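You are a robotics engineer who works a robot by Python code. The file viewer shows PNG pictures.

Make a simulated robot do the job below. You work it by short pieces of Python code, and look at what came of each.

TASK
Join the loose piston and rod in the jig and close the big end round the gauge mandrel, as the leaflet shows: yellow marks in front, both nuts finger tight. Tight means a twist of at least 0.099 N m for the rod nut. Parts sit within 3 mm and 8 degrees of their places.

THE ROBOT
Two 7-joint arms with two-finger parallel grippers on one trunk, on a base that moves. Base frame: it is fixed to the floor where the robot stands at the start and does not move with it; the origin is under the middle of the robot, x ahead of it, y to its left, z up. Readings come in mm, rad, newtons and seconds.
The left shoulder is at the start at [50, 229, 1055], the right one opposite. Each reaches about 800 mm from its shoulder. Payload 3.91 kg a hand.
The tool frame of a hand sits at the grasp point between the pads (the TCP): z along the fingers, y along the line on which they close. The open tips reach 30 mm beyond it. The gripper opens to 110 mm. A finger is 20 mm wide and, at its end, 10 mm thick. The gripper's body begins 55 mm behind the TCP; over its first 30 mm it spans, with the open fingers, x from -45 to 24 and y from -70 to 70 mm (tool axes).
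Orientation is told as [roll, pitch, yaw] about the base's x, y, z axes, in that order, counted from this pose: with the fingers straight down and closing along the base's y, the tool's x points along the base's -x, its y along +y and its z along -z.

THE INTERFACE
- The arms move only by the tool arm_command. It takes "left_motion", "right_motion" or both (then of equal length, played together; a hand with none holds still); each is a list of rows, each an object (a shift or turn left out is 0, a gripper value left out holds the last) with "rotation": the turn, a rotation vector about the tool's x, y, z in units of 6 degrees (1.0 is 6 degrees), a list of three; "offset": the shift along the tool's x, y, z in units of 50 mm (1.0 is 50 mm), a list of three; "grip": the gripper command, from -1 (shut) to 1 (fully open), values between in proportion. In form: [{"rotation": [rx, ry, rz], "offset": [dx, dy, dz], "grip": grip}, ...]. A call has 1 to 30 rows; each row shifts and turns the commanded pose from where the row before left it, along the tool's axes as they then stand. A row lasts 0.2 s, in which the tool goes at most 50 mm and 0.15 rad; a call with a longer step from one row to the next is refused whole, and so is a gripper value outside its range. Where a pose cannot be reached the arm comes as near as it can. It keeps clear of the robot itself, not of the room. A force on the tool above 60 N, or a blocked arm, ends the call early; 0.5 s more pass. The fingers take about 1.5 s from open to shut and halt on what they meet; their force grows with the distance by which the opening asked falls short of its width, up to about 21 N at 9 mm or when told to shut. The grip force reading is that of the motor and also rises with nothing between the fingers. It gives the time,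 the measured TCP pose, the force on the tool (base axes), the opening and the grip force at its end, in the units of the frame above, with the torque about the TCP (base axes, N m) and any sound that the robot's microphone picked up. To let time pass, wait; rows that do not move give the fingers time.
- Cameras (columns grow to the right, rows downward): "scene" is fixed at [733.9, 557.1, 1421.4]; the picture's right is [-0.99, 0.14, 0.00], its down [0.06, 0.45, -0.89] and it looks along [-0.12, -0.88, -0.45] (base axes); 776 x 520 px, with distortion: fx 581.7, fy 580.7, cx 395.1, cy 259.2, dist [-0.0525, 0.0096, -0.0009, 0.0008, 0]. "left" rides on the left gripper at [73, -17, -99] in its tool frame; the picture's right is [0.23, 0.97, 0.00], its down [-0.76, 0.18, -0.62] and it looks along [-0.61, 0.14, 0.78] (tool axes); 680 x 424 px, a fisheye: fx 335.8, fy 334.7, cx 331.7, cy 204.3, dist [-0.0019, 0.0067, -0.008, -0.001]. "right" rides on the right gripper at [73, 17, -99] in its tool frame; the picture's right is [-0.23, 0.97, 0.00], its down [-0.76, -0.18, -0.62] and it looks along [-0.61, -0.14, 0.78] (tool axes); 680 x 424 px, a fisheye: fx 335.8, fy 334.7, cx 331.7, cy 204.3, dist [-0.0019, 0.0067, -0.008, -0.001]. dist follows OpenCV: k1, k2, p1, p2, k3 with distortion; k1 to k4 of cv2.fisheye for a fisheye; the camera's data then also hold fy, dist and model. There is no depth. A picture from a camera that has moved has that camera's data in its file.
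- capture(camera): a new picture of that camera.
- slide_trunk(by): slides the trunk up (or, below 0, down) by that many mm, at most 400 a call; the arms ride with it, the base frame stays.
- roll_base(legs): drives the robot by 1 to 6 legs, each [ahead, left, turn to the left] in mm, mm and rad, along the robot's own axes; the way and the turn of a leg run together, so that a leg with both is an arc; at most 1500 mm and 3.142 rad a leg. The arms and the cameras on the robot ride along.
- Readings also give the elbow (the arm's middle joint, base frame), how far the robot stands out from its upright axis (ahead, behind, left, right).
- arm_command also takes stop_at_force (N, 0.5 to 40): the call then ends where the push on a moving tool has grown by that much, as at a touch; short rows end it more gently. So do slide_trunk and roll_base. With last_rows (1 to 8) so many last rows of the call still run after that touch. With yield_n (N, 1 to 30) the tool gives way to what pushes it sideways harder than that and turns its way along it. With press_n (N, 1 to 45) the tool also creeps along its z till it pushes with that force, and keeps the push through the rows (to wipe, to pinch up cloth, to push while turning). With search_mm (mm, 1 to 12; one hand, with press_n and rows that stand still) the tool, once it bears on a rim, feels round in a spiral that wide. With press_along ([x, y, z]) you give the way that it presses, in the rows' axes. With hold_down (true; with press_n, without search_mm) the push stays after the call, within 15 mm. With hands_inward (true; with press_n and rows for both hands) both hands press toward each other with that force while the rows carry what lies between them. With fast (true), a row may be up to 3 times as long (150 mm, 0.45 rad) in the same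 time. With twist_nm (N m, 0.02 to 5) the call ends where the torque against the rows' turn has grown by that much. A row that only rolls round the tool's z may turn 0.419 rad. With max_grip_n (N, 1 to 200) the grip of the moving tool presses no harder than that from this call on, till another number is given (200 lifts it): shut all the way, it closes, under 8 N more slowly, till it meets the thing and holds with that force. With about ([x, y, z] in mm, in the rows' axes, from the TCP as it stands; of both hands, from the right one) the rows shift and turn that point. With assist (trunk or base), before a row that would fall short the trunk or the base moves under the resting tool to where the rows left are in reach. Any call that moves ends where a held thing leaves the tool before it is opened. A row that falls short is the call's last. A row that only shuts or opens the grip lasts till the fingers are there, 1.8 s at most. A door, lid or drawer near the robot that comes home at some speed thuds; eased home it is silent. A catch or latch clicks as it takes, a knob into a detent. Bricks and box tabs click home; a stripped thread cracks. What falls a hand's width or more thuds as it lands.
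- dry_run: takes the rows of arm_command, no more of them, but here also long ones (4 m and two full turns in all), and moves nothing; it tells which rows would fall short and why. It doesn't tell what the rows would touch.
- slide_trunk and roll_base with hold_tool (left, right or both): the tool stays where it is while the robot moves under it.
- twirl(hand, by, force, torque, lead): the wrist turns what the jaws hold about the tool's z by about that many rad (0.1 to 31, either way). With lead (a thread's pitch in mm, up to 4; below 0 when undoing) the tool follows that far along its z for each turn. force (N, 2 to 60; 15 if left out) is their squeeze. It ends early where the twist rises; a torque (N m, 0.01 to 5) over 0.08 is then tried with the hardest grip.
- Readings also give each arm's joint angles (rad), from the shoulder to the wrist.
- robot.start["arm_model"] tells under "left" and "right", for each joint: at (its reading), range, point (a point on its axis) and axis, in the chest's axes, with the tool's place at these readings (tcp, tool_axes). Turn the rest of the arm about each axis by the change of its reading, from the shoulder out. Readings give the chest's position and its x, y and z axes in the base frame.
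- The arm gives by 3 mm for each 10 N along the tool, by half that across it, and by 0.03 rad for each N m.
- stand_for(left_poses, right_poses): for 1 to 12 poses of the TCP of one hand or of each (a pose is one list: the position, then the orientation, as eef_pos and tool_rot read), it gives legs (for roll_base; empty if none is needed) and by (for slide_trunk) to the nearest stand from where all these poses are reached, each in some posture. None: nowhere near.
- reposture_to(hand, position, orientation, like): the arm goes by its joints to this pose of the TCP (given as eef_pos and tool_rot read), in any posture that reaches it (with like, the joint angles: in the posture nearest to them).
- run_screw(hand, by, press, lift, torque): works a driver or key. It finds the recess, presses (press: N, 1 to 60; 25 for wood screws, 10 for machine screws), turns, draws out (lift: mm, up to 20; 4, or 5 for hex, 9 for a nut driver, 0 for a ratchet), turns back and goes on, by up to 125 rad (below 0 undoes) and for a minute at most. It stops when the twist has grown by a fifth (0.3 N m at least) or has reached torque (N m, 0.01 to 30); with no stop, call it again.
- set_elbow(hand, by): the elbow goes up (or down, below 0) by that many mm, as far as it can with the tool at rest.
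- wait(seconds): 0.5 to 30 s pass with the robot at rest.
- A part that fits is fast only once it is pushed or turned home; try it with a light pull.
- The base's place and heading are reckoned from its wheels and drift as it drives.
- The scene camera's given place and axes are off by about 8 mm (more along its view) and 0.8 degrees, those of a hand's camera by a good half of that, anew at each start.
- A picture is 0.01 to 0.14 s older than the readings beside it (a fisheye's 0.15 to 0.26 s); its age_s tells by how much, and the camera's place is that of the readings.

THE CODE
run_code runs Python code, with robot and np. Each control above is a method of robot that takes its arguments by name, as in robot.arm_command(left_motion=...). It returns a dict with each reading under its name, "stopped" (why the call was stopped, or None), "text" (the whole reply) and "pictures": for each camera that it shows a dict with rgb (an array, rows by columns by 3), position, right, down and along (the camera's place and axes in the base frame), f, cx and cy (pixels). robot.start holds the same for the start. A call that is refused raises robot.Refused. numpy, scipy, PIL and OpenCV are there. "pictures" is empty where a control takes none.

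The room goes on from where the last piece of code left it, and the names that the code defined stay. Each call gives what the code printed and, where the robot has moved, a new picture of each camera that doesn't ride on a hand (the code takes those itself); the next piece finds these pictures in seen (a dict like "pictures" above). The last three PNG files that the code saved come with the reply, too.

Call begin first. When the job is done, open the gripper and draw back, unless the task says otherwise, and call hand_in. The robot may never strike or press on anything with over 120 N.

Request:
begin()

```text
The code runs in /workdir/runs/start0.
time_s: 0.0
left_eef_pos: [530.0, 208.1, 1069.0]
left_tool_rot: [0.0, 0.0, -0.001]
left_wrist_force: [-0.1, -0.1, -0.3]
left_moment: [-0.01, 0.02, -0.03]
left_finger_gap: 109.9
left_finger_force: 0.1
left_joint angles: [1.827, 0.546, -1.312, 1.229, 1.658, -2.011, 0.73]
left_elbow: [313.9, 374.2, 1126.6]
right_eef_pos: [369.1, -192.0, 1040.2]
right_tool_rot: [0.0, 0.001, -0.001]
right_wrist_force: [-0.2, -0.1, 0.0]
right_moment: [-0.02, 0.01, 0.0]
right_finger_gap: 110.1
right_finger_force: 0.1
right_joint angles: [1.726, 0.82, -1.145, 1.986, -1.229, 2.011, -1.874]
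right_elbow: [271.6, -443.7, 1096.6]
trunk travel left (down, up): [-275.0, 228.0]
robot x, y, heading: [-1.8, 2.0, -0.003]
stands out: [578.0, 295.0, 443.0, 511.0]
chest position: [0.7, -0.2, 1055.1]
chest axes: [[1.0, 0.0, 0.0], [0.0, 1.0, 0.0], [0.0, 0.0, 1.0]]
at 0 s; pictures: scene
```

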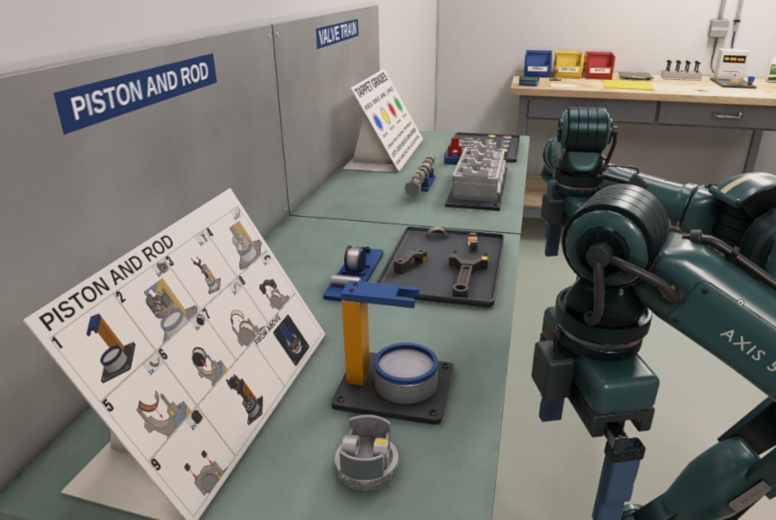

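```python
import cv2, json
from PIL import Image
print(robot.start.keys())
for k,v in robot.start.items():
    if k not in('pictures','text'): print(k,v)
def save(p,name,scale=1):
    im=Image.fromarray(p['rgb'])
    if scale!=1: im=im.resize((int(im.width*scale),int(im.height*scale)),Image.LANCZOS)
    im.save(name)
for c in ['left','right']:
    r=robot.capture(camera=c)
    p=r['pictures'][c]
    print({k:v for k,v in p.items() if k!='rgb'})
    save(p,c+'.png',1.5)
save(robot.start['pictures']['scene'],'scene.png',2)
```

```text
dict_keys(['stopped', 'text', 'time_s', 'left_eef_pos', 'left_tool_rot', 'left_wrist_force', 'left_moment', 'left_finger_gap', 'left_finger_force', 'left_joint angles', 'left_elbow', 'right_eef_pos', 'right_tool_rot', 'right_wrist_force', 'right_moment', 'right_finger_gap', 'right_finger_force', 'right_joint angles', 'right_elbow', 'trunk travel left (down, up)', 'robot x, y, heading', 'stands out', 'chest position', 'chest axes', 'pictures', 'arm_model'])
stopped None
time_s 0.0
left_eef_pos [530.0, 208.1, 1069.0]
left_tool_rot [0.0, 0.0, -0.001]
left_wrist_force [-0.1, -0.1, -0.3]
left_moment [-0.01, 0.02, -0.03]
left_finger_gap 109.9
left_finger_force 0.1
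left_joint angles [1.827, 0.546, -1.312, 1.229, 1.658, -2.011, 0.73]
left_elbow [313.9, 374.2, 1126.6]
right_eef_pos [369.1, -192.0, 1040.2]
right_tool_rot [0.0, 0.001, -0.001]
right_wrist_force [-0.2, -0.1, 0.0]
right_moment [-0.02, 0.01, 0.0]
right_finger_gap 110.1
right_finger_force 0.1
right_joint angles [1.726, 0.82, -1.145, 1.986, -1.229, 2.011, -1.874]
right_elbow [271.6, -443.7, 1096.6]
trunk travel left (down, up) [-275.0, 228.0]
robot x, y, heading [-1.8, 2.0, -0.003]
stands out [578.0, 295.0, 443.0, 511.0]
chest position [0.7, -0.2, 1055.1]
chest axes [[1.0, 0.0, 0.0], [0.0, 1.0, 0.0], [0.0, 0.0, 1.0]]
arm_model {'left': {'at': [1.82666, 0.54716, -1.31249, 1.22906, 1.65736, -2.0101, 0.73042], 'range': [[-1.15192, 2.96706], [-0.40143, 2.56563], [-2.56563, 2.56563], [0.03491, 2.51327], [-2.86234, 2.86234], [-2.00713, 2.00713], [-3.00197, 3.00197]], 'point': [[50.0, 164.6, 0.0], [50.0, 229.0, 0.0], [126.8, 277.4, 20.1], [314.6, 373.8, 74.5], [392.1, 331.2, 116.9], [529.6, 208.0, 203.6], [529.6, 208.0, 148.6]], 'axis': [[0.0, -1.0, 0.0], [-0.253, 0.0, 0.9675], [-0.8262, -0.5203, -0.2161], [0.3732, -0.2182, -0.9017], [-0.6744, 0.6036, -0.4252], [-0.667, -0.7451, 0.0002], [0.0002, 0.0001, 1.0]], 'slides': [False, False, False, False, False, False, False], 'tcp': [529.6, 208.0, 13.6], 'tool_axes': [[-1.0, -0.0002, 0.0002], [-0.0002, 1.0, -0.0001], [-0.0002, -0.0001, -1.0]]}, 'right': {'at': [1.72613, 0.81978, -1.14459, 1.98671, -1.22924, 2.00992, -1.87448], 'range': [[-1.15192, 2.96706], [-0.40143, 2.56563], [-2.56563, 2.56563], [0.03491, 2.51327], [-2.86234, 2.86234], [-2.00713, 2.00713], [-3.00197, 3.00197]], 'point': [[50.0, -164.6, 0.0], [50.0, -229.0, 0.0], [112.7, -297.0, 9.8], [270.9, -443.2, 42.9], [314.0, -368.6, 89.8], [369.2, -192.4, 176.5], [369.2, -192.4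, 121.5]], 'axis': [[0.0, -1.0, 0.0], [0.1547, 0.0, -0.988], [0.6741, -0.731, 0.1055], [-0.4394, -0.2821, 0.8529], [0.2708, 0.8637, 0.4251], [-0.9542, 0.2991, 0.0001], [-0.0001, 0.0, -1.0]], 'slides': [False, False, False, False, False, False, False], 'tcp': [369.2, -192.4, -13.5], 'tool_axes': [[-1.0, 0.0001, 0.0001], [0.0001, 1.0, 0.0], [-0.0001, 0.0, -1.0]]}}
{'position': array([ 455.7,  191.6, 1167.1]), 'right': array([-2.270e-01,  9.739e-01,  4.000e-04]), 'down': array([0.7617, 0.1773, 0.6232]), 'along': array([ 0.6068,  0.1417, -0.7821]), 'f': 335.8, 'cx': 331.7, 'cy': 204.3, 'fy': 334.7, 'dist': array([-0.0019,  0.0067, -0.008 , -0.001 ]), 'model': 'fisheye', 'age_s': 0.212}
{'position': array([ 295. , -174.6, 1139.5]), 'right': array([ 2.265e-01,  9.740e-01, -5.000e-04]), 'down': array([ 0.7624, -0.1769,  0.6225]), 'along': array([ 0.6063, -0.1414, -0.7826]), 'f': 335.8, 'cx': 331.7, 'cy': 204.3, 'fy': 334.7, 'dist': array([-0.0019,  0.0067, -0.008 , -0.001 ]), 'model': 'fisheye', 'age_s': 0.239}
at 0 s; pictures: left.png, right.png, scene.png
```

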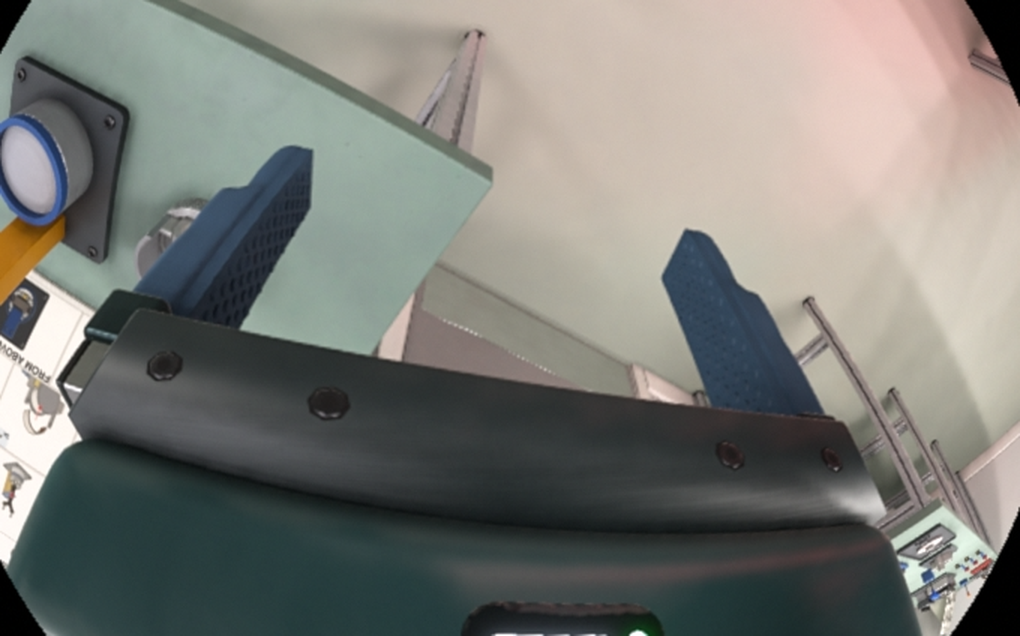

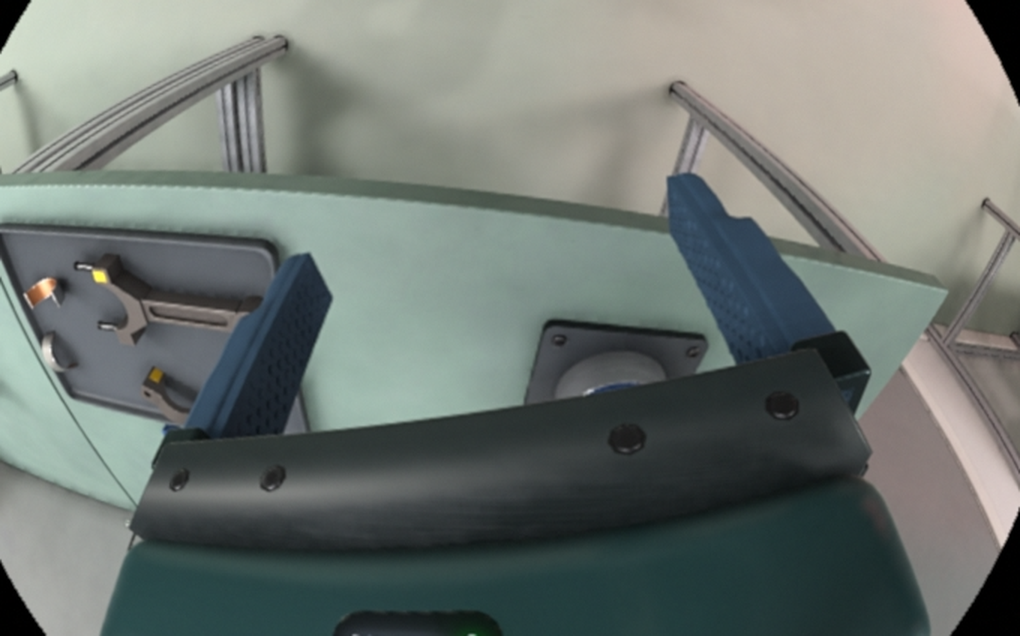

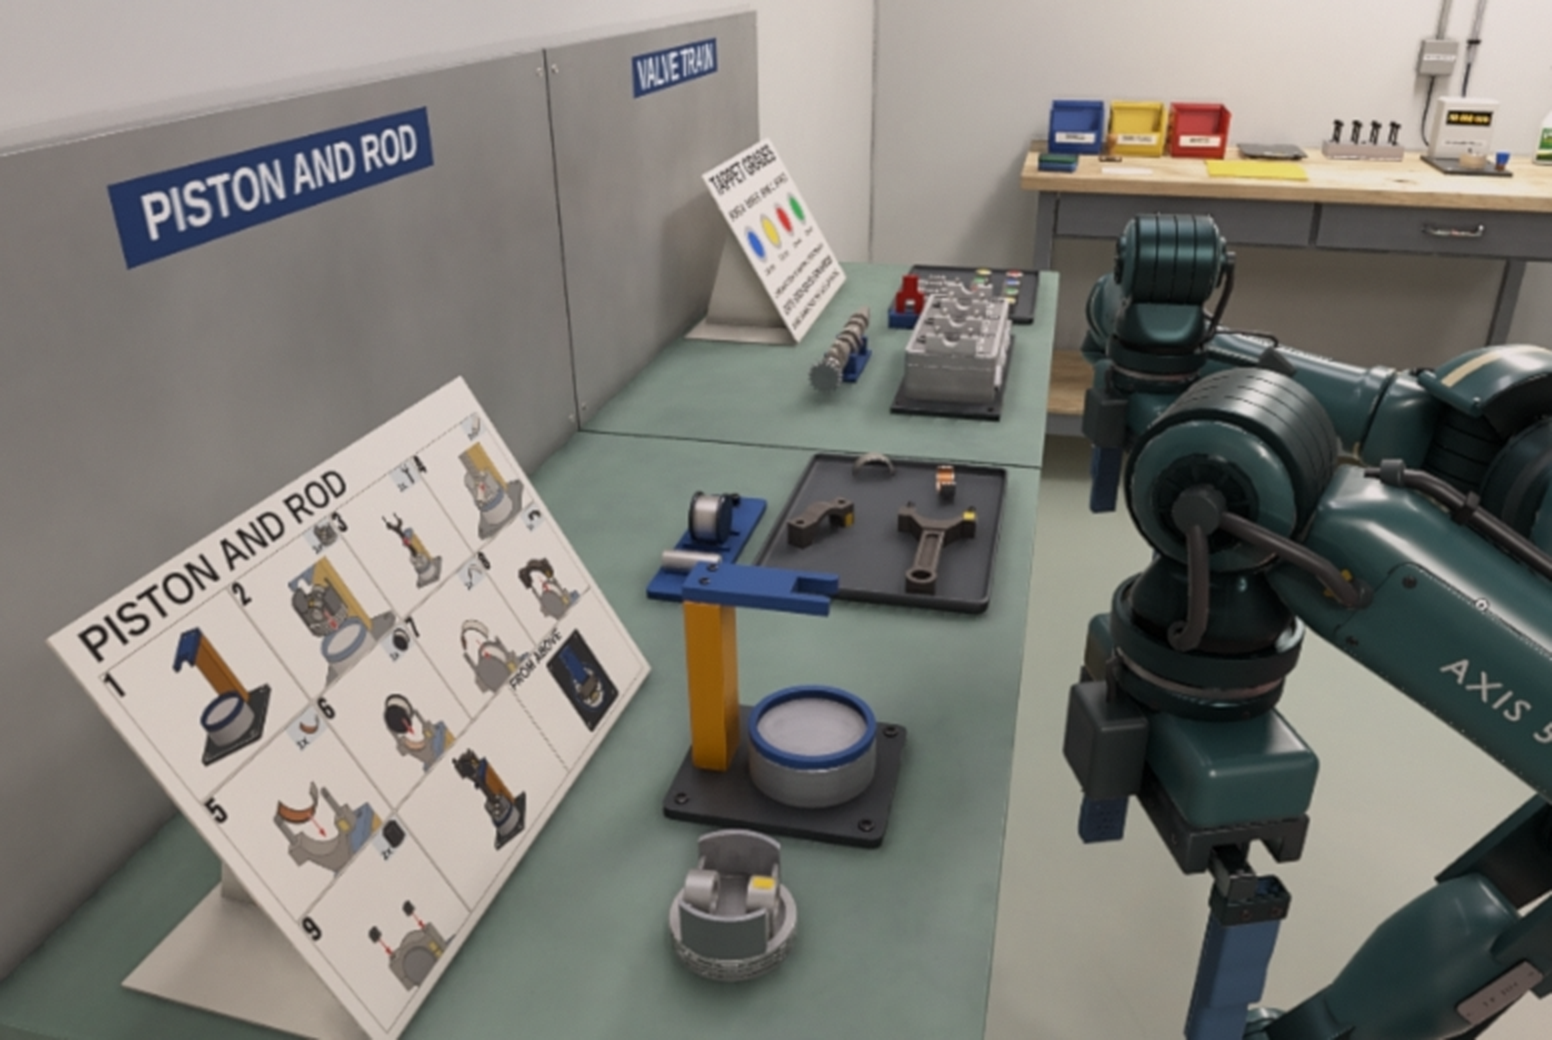

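```python
open('/workdir/runs/start0/h.py','w').write('')
from scipy.spatial.transform import Rotation as Rot
from scipy.optimize import least_squares
np.set_printoptions(precision=3,suppress=True,linewidth=150)
R0=np.diag([-1.,1,-1])
def rpy2R(r): return Rot.from_euler('xyz',r).as_matrix()@R0
def R2rpy(R): return Rot.from_matrix(R@R0.T).as_euler('xyz')
def camR(p):
    M=np.array([p['right'],p['down'],p['along']],float).T
    u,s,vt=np.linalg.svd(M); return u@vt
def Kof(p): return np.array([[p['f'],0,p['cx']],[0,p.get('fy',p['f']),p['cy']],[0,0,1.]])
def ray(p,uv):
    uv=np.array(uv,float).reshape(-1,1,2)
    if p.get('model')=='fisheye':
        x=(uv[:,0,0]-p['cx'])/p['f']; y=(uv[:,0,1]-p['cy'])/p['fy']
        td=np.hypot(x,y); th=td.copy(); k=p['dist']
        for i in range(20):
            th=td/(1+k[0]*th**2+k[1]*th**4+k[2]*th**6+k[3]*th**8)
        s=np.sin(th)/np.maximum(td,1e-9)
        d=np.stack([x*s,y*s,np.cos(th)],1)
    else:
        n=cv2.undistortPoints(uv,Kof(p),np.array(p['dist'],float))[:,0]
        d=np.c_[n,np.ones(len(n))]; d/=np.linalg.norm(d,axis=1)[:,None]
    d=d@camR(p).T
    return d[0] if len(d)==1 else d
def proj(p,X):
    X=np.array(X,float).reshape(-1,3); c=(X-p['position'])@camR(p)
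    if p.get('model')=='fisheye':
        r=np.hypot(c[:,0],c[:,1]); th=np.arctan2(r,c[:,2]); k=p['dist']
        td=th*(1+k[0]*th**2+k[1]*th**4+k[2]*th**6+k[3]*th**8)
        s=td/np.maximum(r,1e-9)
        uv=np.stack([c[:,0]*s*p['f']+p['cx'],c[:,1]*s*p['fy']+p['cy']],1)
    else:
        uv=cv2.projectPoints(c,np.zeros(3),np.zeros(3),Kof(p),np.array(p['dist'],float))[0][:,0]
    return uv[0] if len(uv)==1 else uv
def tri(obs):
    A=np.zeros((3,3));b=np.zeros(3)
    for p,uv in obs:
        d=ray(p,uv);M=np.eye(3)-np.outer(d,d);A+=M;b+=M@p['position']
    X=np.linalg.solve(A,b)
    return X,[round(float(np.linalg.norm(proj(p,X)-uv)),1) for p,uv in obs]
def onz(p,uv,z):
    d=ray(p,uv); return p['position']+d*((z-p['position'][2])/d[...,2])[...,None] if d.ndim>1 else p['position']+d*(z-p['position'][2])/d[2]
def cap(c):
    r=robot.capture(camera=c); return r['pictures'][c]
L0=cap('left');Rr0=cap('right');S0=robot.start['pictures']['scene']
print({k:v for k,v in S0.items() if k!='rgb'})
# jig base screws
print(tri([(S0,(891/2,731/2)),(L0,(21/1.5,75/1.5)),(Rr0,(559/1.5,340/1.5))]))
print(tri([(S0,(866/2,826/2)),(L0,(110/1.5,121/1.5)),(Rr0,(694/1.5,352/1.5))]))
print(tri([(S0,(681/2,798/2)),(L0,(93/1.5,253/1.5))]))
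print('yellow rod',tri([(S0,(969/2,516/2)),(Rr0,(100/1.5,275/1.5))]))
print('yellow cap',tri([(S0,(849/2,520/2)),(Rr0,(156/1.5,375/1.5))]))
print('table corner',tri([(L0,(492/1.5,182/1.5)),(Rr0,(948/1.5,290/1.5))]))
```

```text
{'position': array([ 733.9,  557.1, 1421.4]), 'right': array([-0.99 ,  0.138,  0.   ]), 'down': array([ 0.063,  0.449, -0.891]), 'along': array([-0.123, -0.883, -0.454]), 'f': 581.7, 'cx': 395.1, 'cy': 259.2, 'fy': 580.7, 'dist': array([-0.052,  0.01 , -0.001,  0.001,  0.   ]), 'model': 'radial', 'age_s': 0.133}
(array([ 550.698, -184.556,  853.795]), [6.6, 3.9, 6.1])
(array([592.098, -77.494, 852.43 ]), [6.5, 4.6, 5.6])
(array([ 721.84 , -128.671,  847.71 ]), [4.8, 4.7])
yellow rod (array([ 392.808, -523.879,  865.965]), [4.7, 8.1])
yellow cap (array([ 515.757, -561.318,  852.44 ]), [5.1, 7.4])
table corner (array([602.062, 219.888, 844.116]), [3.0, 2.1])
at 0 s; pictures: none, as the robot has not moved
```

```python
zt=845
for n,uv in dict(leaf_br=(651,668),leaf_bl=(385,1040),edge1=(985,1030),edge2=(1040,467),edge3=(1058,272),back=(578,430),piston=(733,945),tray1=(990,608),tray2=(1007,466),tray3=(815,455),blue1=(648,598),blue2=(767,499),col=(712,768)).items():
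    print(n,onz(S0,np.array(uv)/2,zt))
c=S0['rgb'][180:520,10:340]
Image.fromarray(c).resize((1320,1360),Image.LANCZOS).save('a.png')
c=S0['rgb'][210:500,310:530]
Image.fromarray(c).resize((1100,1450),Image.LANCZOS).save('b.png')
```

```text
leaf_br [ 737.447 -295.598  845.   ]
leaf_bl [905.773  71.19  845.   ]
edge1 [555.775 110.933 845.   ]
edge2 [ 261.752 -657.694  845.   ]
edge3 [  -65.089 -1510.82    845.   ]
back [ 812.983 -851.15   845.   ]
piston [696.443  25.226 845.   ]
tray1 [ 415.231 -352.007  845.   ]
tray2 [ 300.197 -665.953  845.   ]
tray3 [ 523.364 -729.949  845.   ]
blue1 [ 736.329 -415.637  845.   ]
blue2 [ 596.378 -616.04   845.   ]
col [ 695.509 -152.585  845.   ]
at 0 s; pictures: a.png, b.png
```

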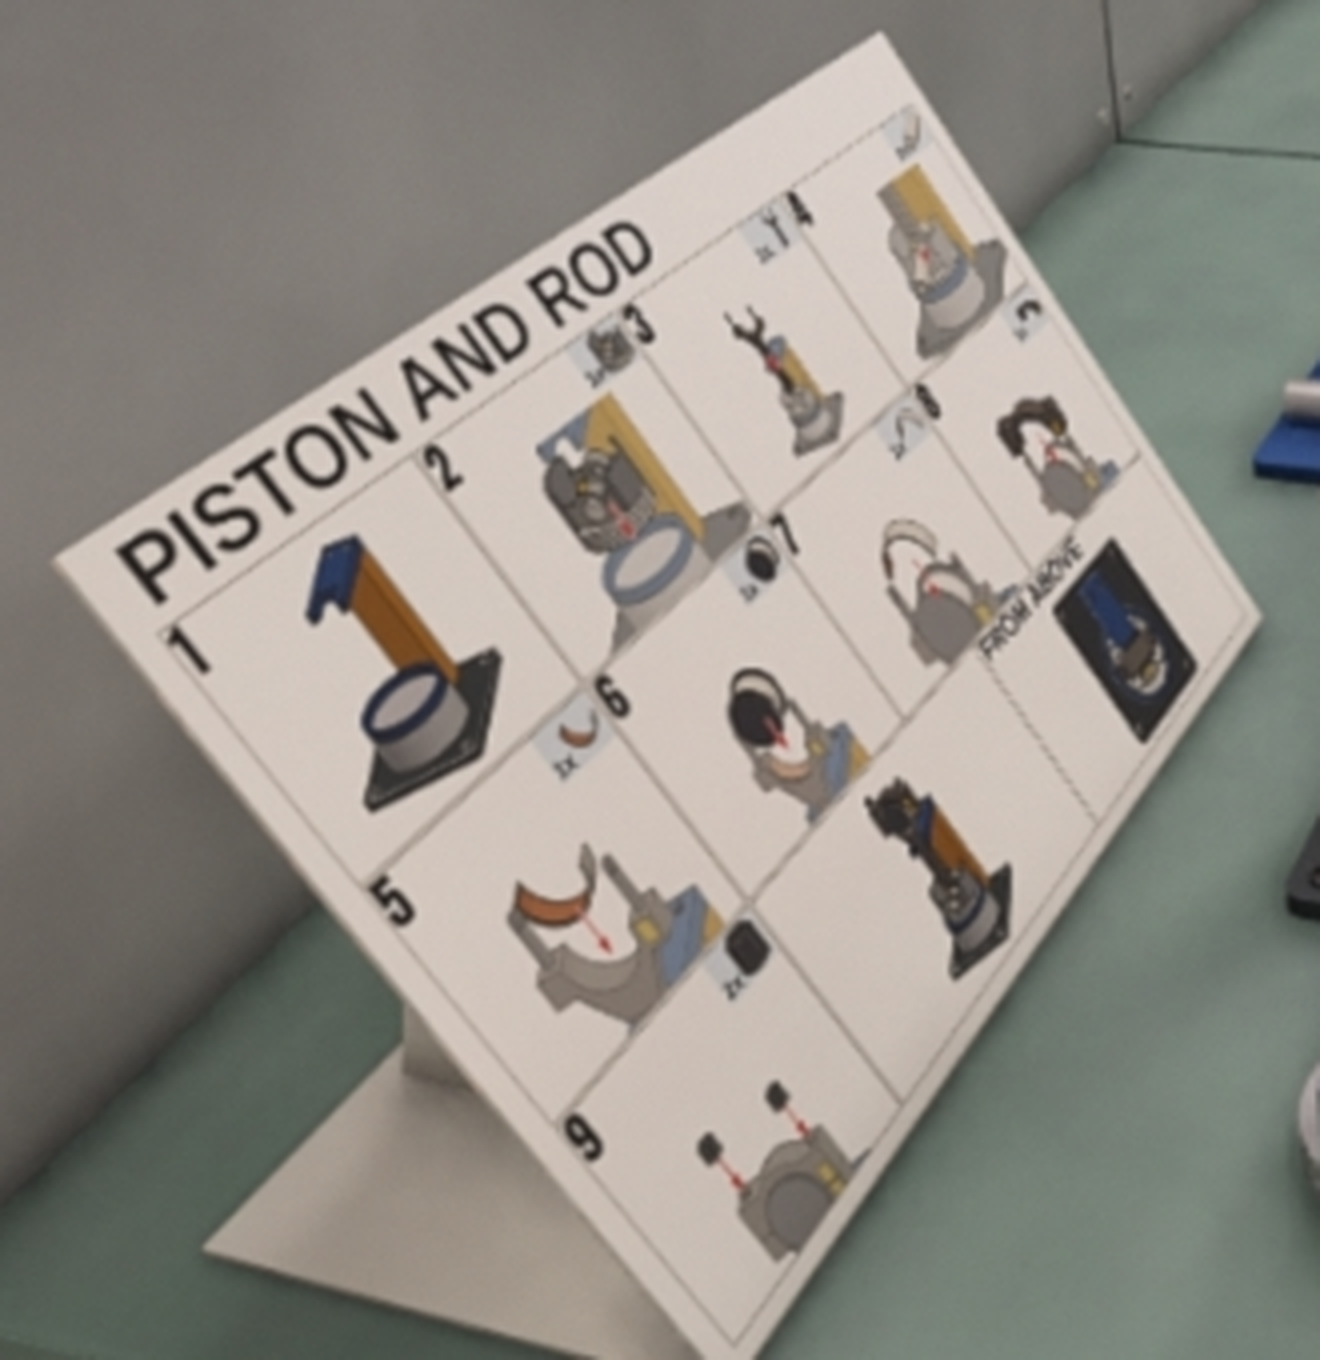

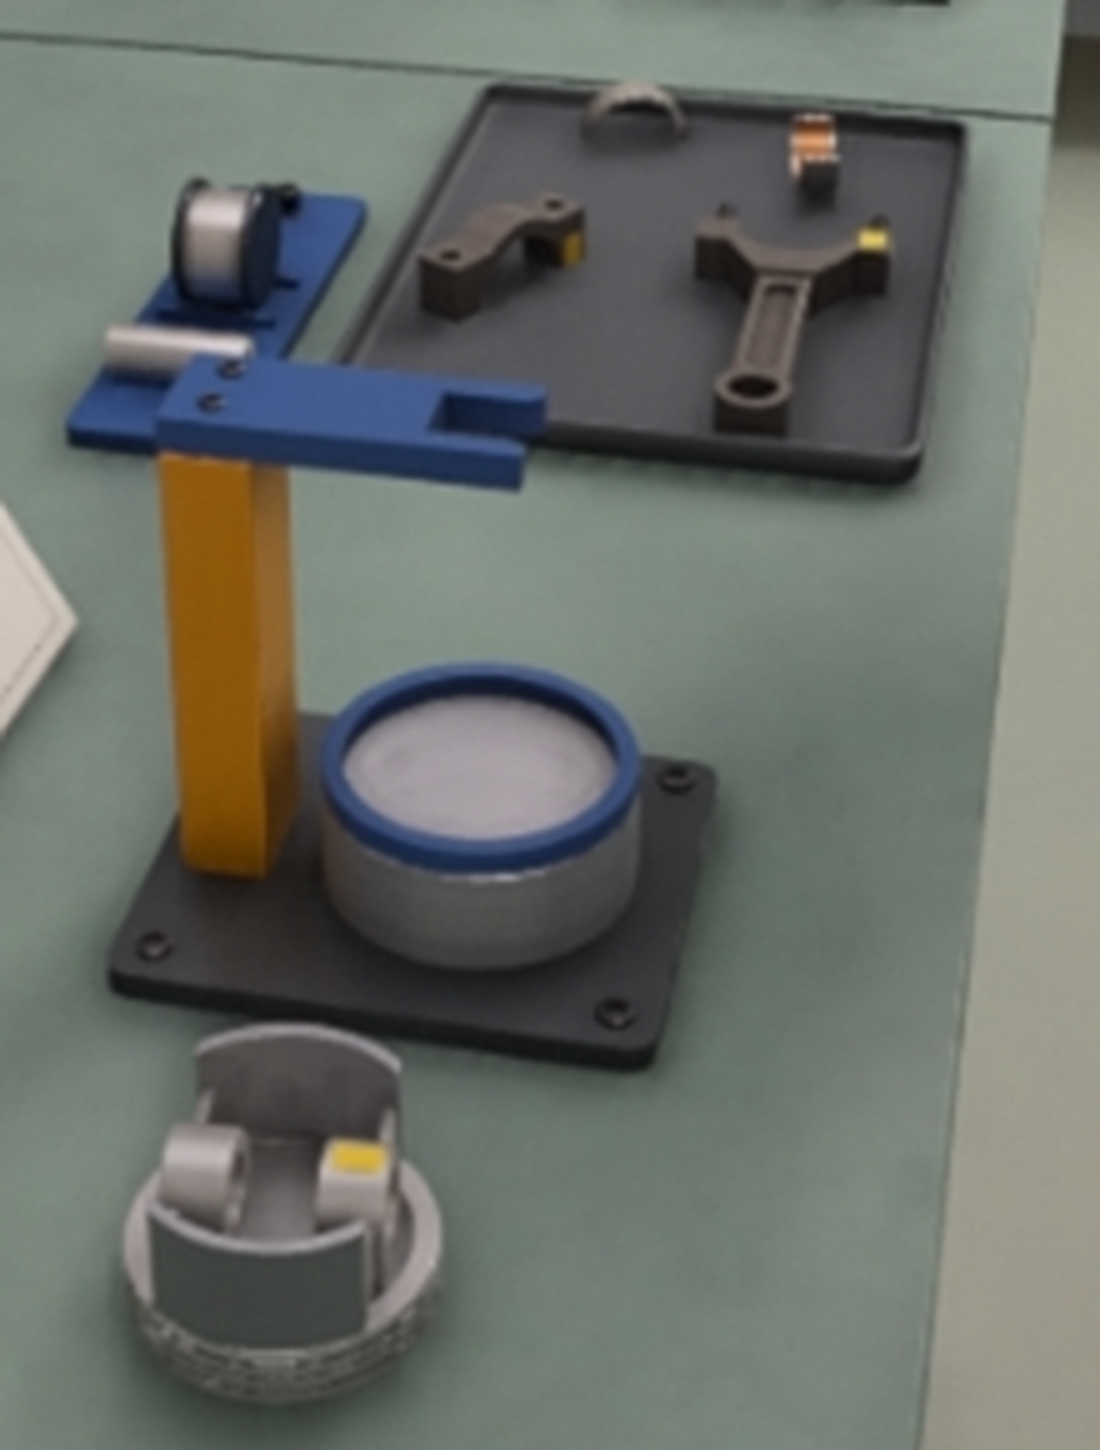

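```python
ST={}
def upd(r):
    for k,v in r.items():
        if k not in('pictures','text'): ST[k]=v
    return r
upd(robot.start)
def pose(h): return np.array(ST[h+'_eef_pos'],float),rpy2R(ST[h+'_tool_rot'])
def rows_between(p0,Ra,p1,Rb,step=40,astep=0.13,n=None,grip=None):
    rv=Rot.from_matrix(Ra.T@Rb).as_rotvec(); d=np.array(p1,float)-p0
    if n is None: n=max(1,int(np.ceil(np.linalg.norm(d)/step)),int(np.ceil(np.linalg.norm(rv)/astep)))
    rows=[];R=Ra.copy()
    for i in range(n):
        row={'offset':(R.T@d/n/50).tolist(),'rotation':(rv/n/np.radians(6)).tolist()}
        if grip is not None: row['grip']=grip
        rows.append(row); R=R@Rot.from_rotvec(rv/n).as_matrix()
    return rows
r=upd(robot.slide_trunk(by=120)); print(r['text'])
th=np.radians(-21)
r=upd(robot.roll_base(legs=[[0,0,th+0.003]])); print(r['text'])
r=upd(robot.roll_base(legs=[[90,0,0]])); print(r['text'])
```

```text
time_s: 2.1
left_eef_pos: [529.2, 208.9, 1187.3]
left_tool_rot: [0.0, 0.0, -0.001]
left_wrist_force: [-0.3, -0.6, 0.6]
left_moment: [0.0, 0.01, -0.04]
left_finger_gap: 109.9
left_finger_force: 0.0
left_joint angles: [1.824, 0.548, -1.312, 1.23, 1.656, -2.011, 0.731]
left_elbow: [314.4, 374.3, 1249.2]
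right_eef_pos: [369.4, -192.5, 1161.1]
right_tool_rot: [0.0, 0.001, -0.001]
right_wrist_force: [-0.8, -0.4, -0.7]
right_moment: [0.03, -0.04, 0.01]
right_finger_gap: 110.1
right_finger_force: 0.1
right_joint angles: [1.724, 0.82, -1.141, 1.988, -1.23, 2.011, -1.874]
right_elbow: [269.2, -442.0, 1217.7]
trunk travel left (down, up): [-395.0, 108.0]
robot x, y, heading: [-1.8, 2.0, -0.003]
stands out: [578.0, 295.0, 444.0, 511.0]
chest position: [0.9, 0.1, 1174.3]
chest axes: [[1.0, 0.0, -0.0002], [0.0, 1.0, 0.0], [0.0002, 0.0, 1.0]]
time_s: 3.7
left_eef_pos: [569.9, 7.5, 1188.6]
left_tool_rot: [0.0, -0.002, -0.361]
left_wrist_force: [0.2, 0.0, -1.0]
left_moment: [0.03, -0.04, 0.0]
left_finger_gap: 109.9
left_finger_force: 0.0
left_joint angles: [1.826, 0.546, -1.311, 1.229, 1.656, -2.011, 0.73]
left_elbow: [425.8, 237.8, 1245.2]
right_eef_pos: [277.1, -311.0, 1162.4]
right_tool_rot: [0.0, 0.001, -0.362]
right_wrist_force: [0.7, 0.4, -0.5]
right_moment: [0.02, -0.01, -0.02]
right_finger_gap: 110.1
right_finger_force: 0.0
right_joint angles: [1.724, 0.819, -1.141, 1.986, -1.229, 2.011, -1.874]
right_elbow: [94.8, -510.2, 1217.6]
trunk travel left (down, up): [-395.0, 108.0]
robot x, y, heading: [-0.7, -0.0, -0.361]
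stands out: [578.0, 295.0, 443.0, 511.0]
chest position: [0.8, 0.3, 1174.3]
chest axes: [[0.9354, -0.3537, 0.0], [0.3537, 0.9354, -0.0003], [0.0001, 0.0002, 1.0]]
time_s: 5.1
left_eef_pos: [655.5, -24.4, 1188.2]
left_tool_rot: [0.0, -0.002, -0.361]
left_wrist_force: [-0.2, -0.5, 0.6]
left_moment: [0.0, 0.05, -0.02]
left_finger_gap: 109.9
left_finger_force: 0.1
left_joint angles: [1.826, 0.546, -1.311, 1.229, 1.656, -2.011, 0.73]
left_elbow: [510.7, 208.5, 1249.6]
right_eef_pos: [363.5, -342.0, 1160.8]
right_tool_rot: [0.0, 0.001, -0.362]
right_wrist_force: [-0.2, -1.8, 0.2]
right_moment: [0.0, 0.02, 0.01]
right_finger_gap: 110.1
right_finger_force: 0.2
right_joint angles: [1.724, 0.819, -1.141, 1.986, -1.229, 2.012, -1.873]
right_elbow: [180.5, -542.7, 1216.7]
trunk travel left (down, up): [-395.0, 108.0]
robot x, y, heading: [86.1, -31.8, -0.363]
stands out: [579.0, 295.0, 443.0, 511.0]
chest position: [85.7, -33.4, 1176.2]
chest axes: [[0.9356, -0.353, -0.0006], [0.353, 0.9356, 0.0], [0.0006, -0.0002, 1.0]]
at 5 s; pictures: scene
```

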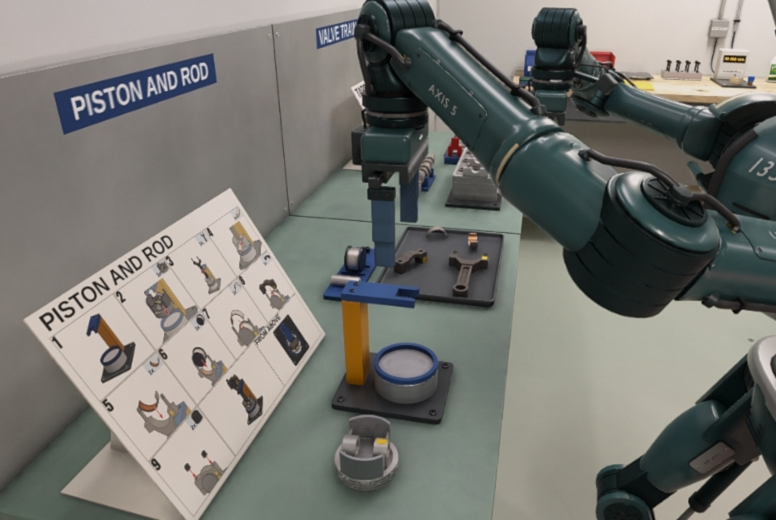

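```python
WY=-0.365
Wm=Rot.from_euler('z',WY).as_matrix()   # W -> base
def toW(p): return np.array(p,float)@Wm
def toB(p): return np.array(p,float)@Wm.T
def poseW(h):
    p,R=pose(h); return Wm.T@p, Wm.T@R
AM=robot.start['arm_model']
def fk_chest(h,q,full=False):
    m=AM[h]; R=np.eye(3); t=np.zeros(3); pts=[]
    for i in range(7):
        a=np.array(m['axis'][i]);a=a/np.linalg.norm(a); c=np.array(m['point'][i])
        pts.append(R@c+t)
        Ri=Rot.from_rotvec(a*(q[i]-m['at'][i])).as_matrix()
        t=R@(c-Ri@c)+t; R=R@Ri
    p=R@np.array(m['tcp'])+t; Rt=R@np.array(m['tool_axes']).T
    return (p,Rt,np.array(pts)) if full else (p,Rt)
def chestW():
    return toW(ST['chest position']), Wm.T@np.array(ST['chest axes']).T
def fkW(h,q,ch=None):
    c,C=ch if ch is not None else chestW(); p,R,pts=fk_chest(h,q,True); return C@p+c,C@R,pts@C.T+c
def margin(h,q):
    rg=np.array(AM[h]['range']); return np.minimum(q-rg[:,0],rg[:,1]-q)
def ik(h,p,R,q0=None,ch=None,wc=0.0,wq=1.0):
    rg=np.array(AM[h]['range']); 
    if q0 is None: q0=np.array(ST[h+'_joint angles'])
    q0=np.clip(q0,rg[:,0]+1e-3,rg[:,1]-1e-3)
    def f(q):
        pp,RR,_=fkW(h,q,ch)
        mg=margin(h,q)
        return np.r_[pp-p,300*Rot.from_matrix(RR@R.T).as_rotvec(),0.3*wq*(q-q0),wc*np.maximum(0.5-mg,0)]
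    s=least_squares(f,q0,bounds=(rg[:,0],rg[:,1]),max_nfev=60)
    return s.x,float(np.linalg.norm(s.fun[:6]))
def ik_all(h,p,R,ch=None,n=10,seed=0):
    rg=np.array(AM[h]['range']); rs=np.random.RandomState(seed); out=[]
    for i in range(n):
        q0=rs.uniform(rg[:,0]*0.8+rg[:,1]*0.2,rg[:,1]*0.8+rg[:,0]*0.2)
        q,e=ik(h,p,R,q0,ch,wc=3,wq=0.05)
        if e<2 and all(np.abs(q-o).max()>0.4 for o in out): out.append(q)
    out.sort(key=lambda q:-margin(h,q).min())
    return out
def RW(roll=0,pitch=0,yaw=0): return rpy2R(np.radians([roll,pitch,yaw]))
def Rzx(z,x):
    z=np.array(z,float);z/=np.linalg.norm(z);x=np.array(x,float);x=x-z*(x@z);x/=np.linalg.norm(x);return np.array([x,np.cross(z,x),z]).T
for h in('left','right'):
    p,R,pts=fkW(h,np.array(ST[h+'_joint angles'])); print(h,p,poseW(h)[0],pts[3],toW(ST[h+'_elbow']))
def picW(p):
    q=dict(p)
    for k in('position','right','down','along'): q[k]=toW(p[k])
    return q
SW=picW(S0)
for n,uv in dict(leaf_br=(651,668),leaf_bl=(385,1040),edge1=(985,1030),edge2=(1040,467),back=(578,430),piston=(733,945),tray1=(990,608),tray2=(1007,466),tray3=(815,455),blue1=(648,598),blue2=(767,499),col=(712,768)).items():
    print(n,onz(SW,np.array(uv)/2,zt))
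def onv(p,uv,v,ax=1):
    d=ray(p,uv); return p['position']+d*(v-p['position'][ax])/d[ax]
print(onv(SW,(461/2,377/2),-13),onv(SW,(47/2,638/2),390), onv(SW,(700/2,580/2),90))
import time
t=time.time()
for q in ik_all('left',np.array([700,250,1080.]),RW(0,-35,0)): print(q,margin('left',q).min())
print(time.time()-t)
```

```text
left [ 620.698  209.236 1189.558] [ 621.028  211.188 1188.2  ] [ 405.24   374.196 1250.406] [ 402.633  377.059 1249.6  ]
right [ 461.916 -191.457 1162.779] [ 461.631 -189.719 1160.8  ] [ 364.987 -442.496 1218.554] [ 362.326 -442.52  1216.7  ]
leaf_br [794.38  -12.894 845.   ]
leaf_bl [820.693 389.815 845.   ]
edge1 [479.565 302.009 845.   ]
edge2 [ 479.272 -520.936  845.   ]
back [1063.244 -504.886  845.   ]
piston [641.56  272.159 845.   ]
tray1 [ 513.526 -180.601  845.   ]
tray2 [ 518.132 -514.927  845.   ]
tray3 [ 749.442 -495.048  845.   ]
blue1 [ 836.183 -125.425  845.   ]
blue2 [ 776.986 -362.581  845.   ]
col [704.157 105.728 845.   ]
[ 940.06  -13.   1102.25] [ 966.839  390.    1103.043] [ 712.583   90.    1002.379]
[ 1.507  0.806 -1.291  1.597 -2.034  1.36  -2.371] 0.630779270888437
[ 1.295  0.735 -0.974  1.597  0.956 -1.509  0.68 ] 0.4980717218748818
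[ 0.961  0.34  -0.295  1.597  0.429 -1.833  0.295] 0.17406591092312218
[-0.938  2.462  0.823  1.597 -1.571  0.834 -2.234] 0.10319671719427648
3.3493309020996094
at 5 s; pictures: none, as the robot has not moved
```

```python
def brief(h,r=None):
    p,R=poseW(h)
    s=f"{h} p={p.round(1)} rpy={np.degrees(R2rpy(R)).round(1)} F={toW(ST[h+'_wrist_force']).round(1)} M={toW(ST[h+'_moment']).round(2)} gap={ST[h+'_finger_gap']} gf={ST[h+'_finger_force']} q={np.round(ST[h+'_joint angles'],2)}"
    if r is not None:
        if r.get('stopped'): s+=' STOPPED: '+str(r['stopped'])
        ex={k:v for k,v in r.items() if k not in robot.start}
        if ex: s+=' '+str(ex)
    print(s)
def cmd(h,rows,**kw):
    return upd(robot.arm_command(**{h+'_motion':rows},**kw))
def dry(h,rows):
    return robot.dry_run(**{h+'_motion':rows})
def move(h,p=None,R=None,step=30,astep=0.12,grip=None,n=None,quiet=False,**kw):
    p0,Ra=poseW(h)
    if p is None:p=p0
    if R is None:R=Ra
    rows=rows_between(p0,Ra,np.array(p,float),R,step,astep,n,grip)
    for i in range(0,len(rows),30):
        r=cmd(h,rows[i:i+30],**kw)
        if r['stopped']: break
    if not quiet or r['stopped']: brief(h,r)
    return r
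def drymove(h,*poses):
    p0,Ra=poseW(h); rows=[]
    for p,R in poses:
        n=max(1,int(np.linalg.norm(np.array(p)-p0)/80),int(Rot.from_matrix(Ra.T@R).magnitude()/0.4))
        rows+=rows_between(p0,Ra,np.array(p,float),R,n=n); p0,Ra=np.array(p,float),R
    print(dry(h,rows)['text'])
PICS={}
def shot(h,name=None,scale=1.5,rot=False):
    r=upd(robot.capture(camera=h)); p=picW(r['pictures'][h])
    if h!='scene': p['tcp']=poseW(h); p['hand']=h
    if name:
        PICS[name]=p
        if scale: save(p,name+'.png',scale)
    return p
drymove('left',([770,217,1090],RW(0,-40,0)))
r=move('left',[770,217,1090],RW(0,-40,0)); print(r['text'])
p=shot('left','lf1',2)
```

```text
every row is in reach
left p=[ 768.   216.4 1088.7] rpy=[  0.1 -39.5  -0.1] F=[ 0.3  0.6 -0.4] M=[-0.03 -0.02 -0.01] gap=109.9 gf=0.0 q=[ 1.62  0.6  -1.45  1.3   1.12 -1.2   0.74] {"left joints allow a turn about the tool's z of": [3.84, -3.316]}
time_s: 6.7
left_eef_pos: [794.6, -72.0, 1088.7]
left_tool_rot: [0.002, -0.69, -0.367]
left_wrist_force: [0.5, 0.5, -0.4]
left_moment: [-0.04, -0.01, -0.01]
left_finger_gap: 109.9
left_finger_force: 0.0
left_joint angles: [1.62, 0.604, -1.449, 1.295, 1.121, -1.196, 0.738]
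left_elbow: [516.3, 218.3, 1188.8]
right_eef_pos: [363.3, -342.2, 1161.1]
right_tool_rot: [0.0, 0.001, -0.362]
right_wrist_force: [-0.2, -0.5, 0.3]
right_moment: [-0.03, -0.01, -0.02]
right_finger_gap: 110.1
right_finger_force: 0.0
right_joint angles: [1.726, 0.819, -1.141, 1.984, -1.227, 2.014, -1.873]
right_elbow: [182.0, -543.3, 1218.4]
left joints allow a turn about the tool's z of: [3.84, -3.316]
trunk travel left (down, up): [-395.0, 108.0]
robot x, y, heading: [86.6, -32.0, -0.363]
stands out: [705.0, 295.0, 455.0, 511.0]
chest position: [83.8, -32.5, 1173.7]
chest axes: [[0.9356, -0.353, 0.0001], [0.353, 0.9356, 0.0003], [-0.0002, -0.0002, 1.0]]
at 7 s; pictures: scene, lf1.png
```

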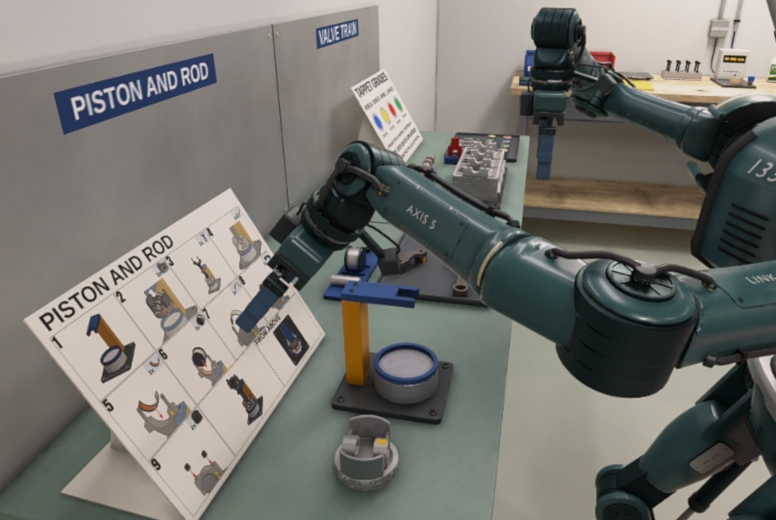

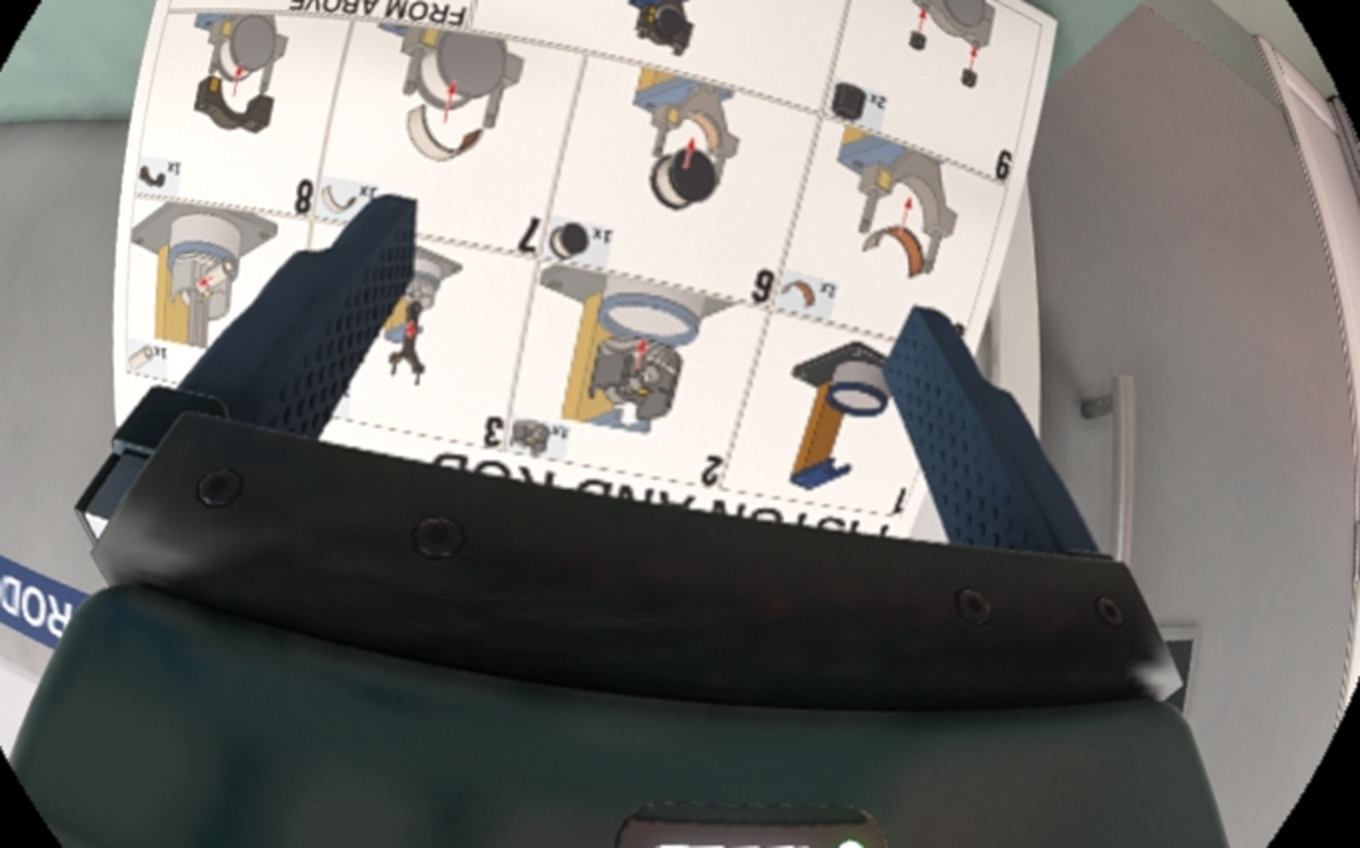

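```python
def planeview(p,o,ex,ey,w,h,s):
    # o centre, ex right, ey down, w,h mm, s px/mm
    xs=(np.arange(int(w*s))+0.5)/s-w/2; ys=(np.arange(int(h*s))+0.5)/s-h/2
    X,Y=np.meshgrid(xs,ys); P=np.array(o,float)+X[...,None]*np.array(ex,float)+Y[...,None]*np.array(ey,float)
    uv=proj(p,P.reshape(-1,3)).reshape(X.shape+(2,)).astype(np.float32)
    return cv2.remap(p['rgb'],uv[...,0],uv[...,1],cv2.INTER_CUBIC)
lo=np.array([878,190,973.]); lex=np.array([-0.065,-1,0]);lex/=np.linalg.norm(lex); ley=np.array([-146,10,-257.]);ley/=np.linalg.norm(ley)
Image.fromarray(planeview(PICS['lf1'],lo,lex,ley,460,340,3)).save('a.png')
move('left',[770,190,1060],RW(0,-25,0))
p=shot('left','lf2',0)
Image.fromarray(planeview(p,lo,lex,ley,460,340,3)).save('b.png')
```

```text
left p=[ 769.1  188.9 1061.5] rpy=[ -0.2 -25.1  -0.1] F=[-0.3 -0.7  1. ] M=[ 0.   -0.01  0.01] gap=109.9 gf=0.1 q=[ 1.61  0.42 -1.43  1.01  1.28 -1.35  0.59] {"left joints allow a turn about the tool's z of": [3.491, -2.443]}
at 8 s; pictures: scene, a.png, b.png
```

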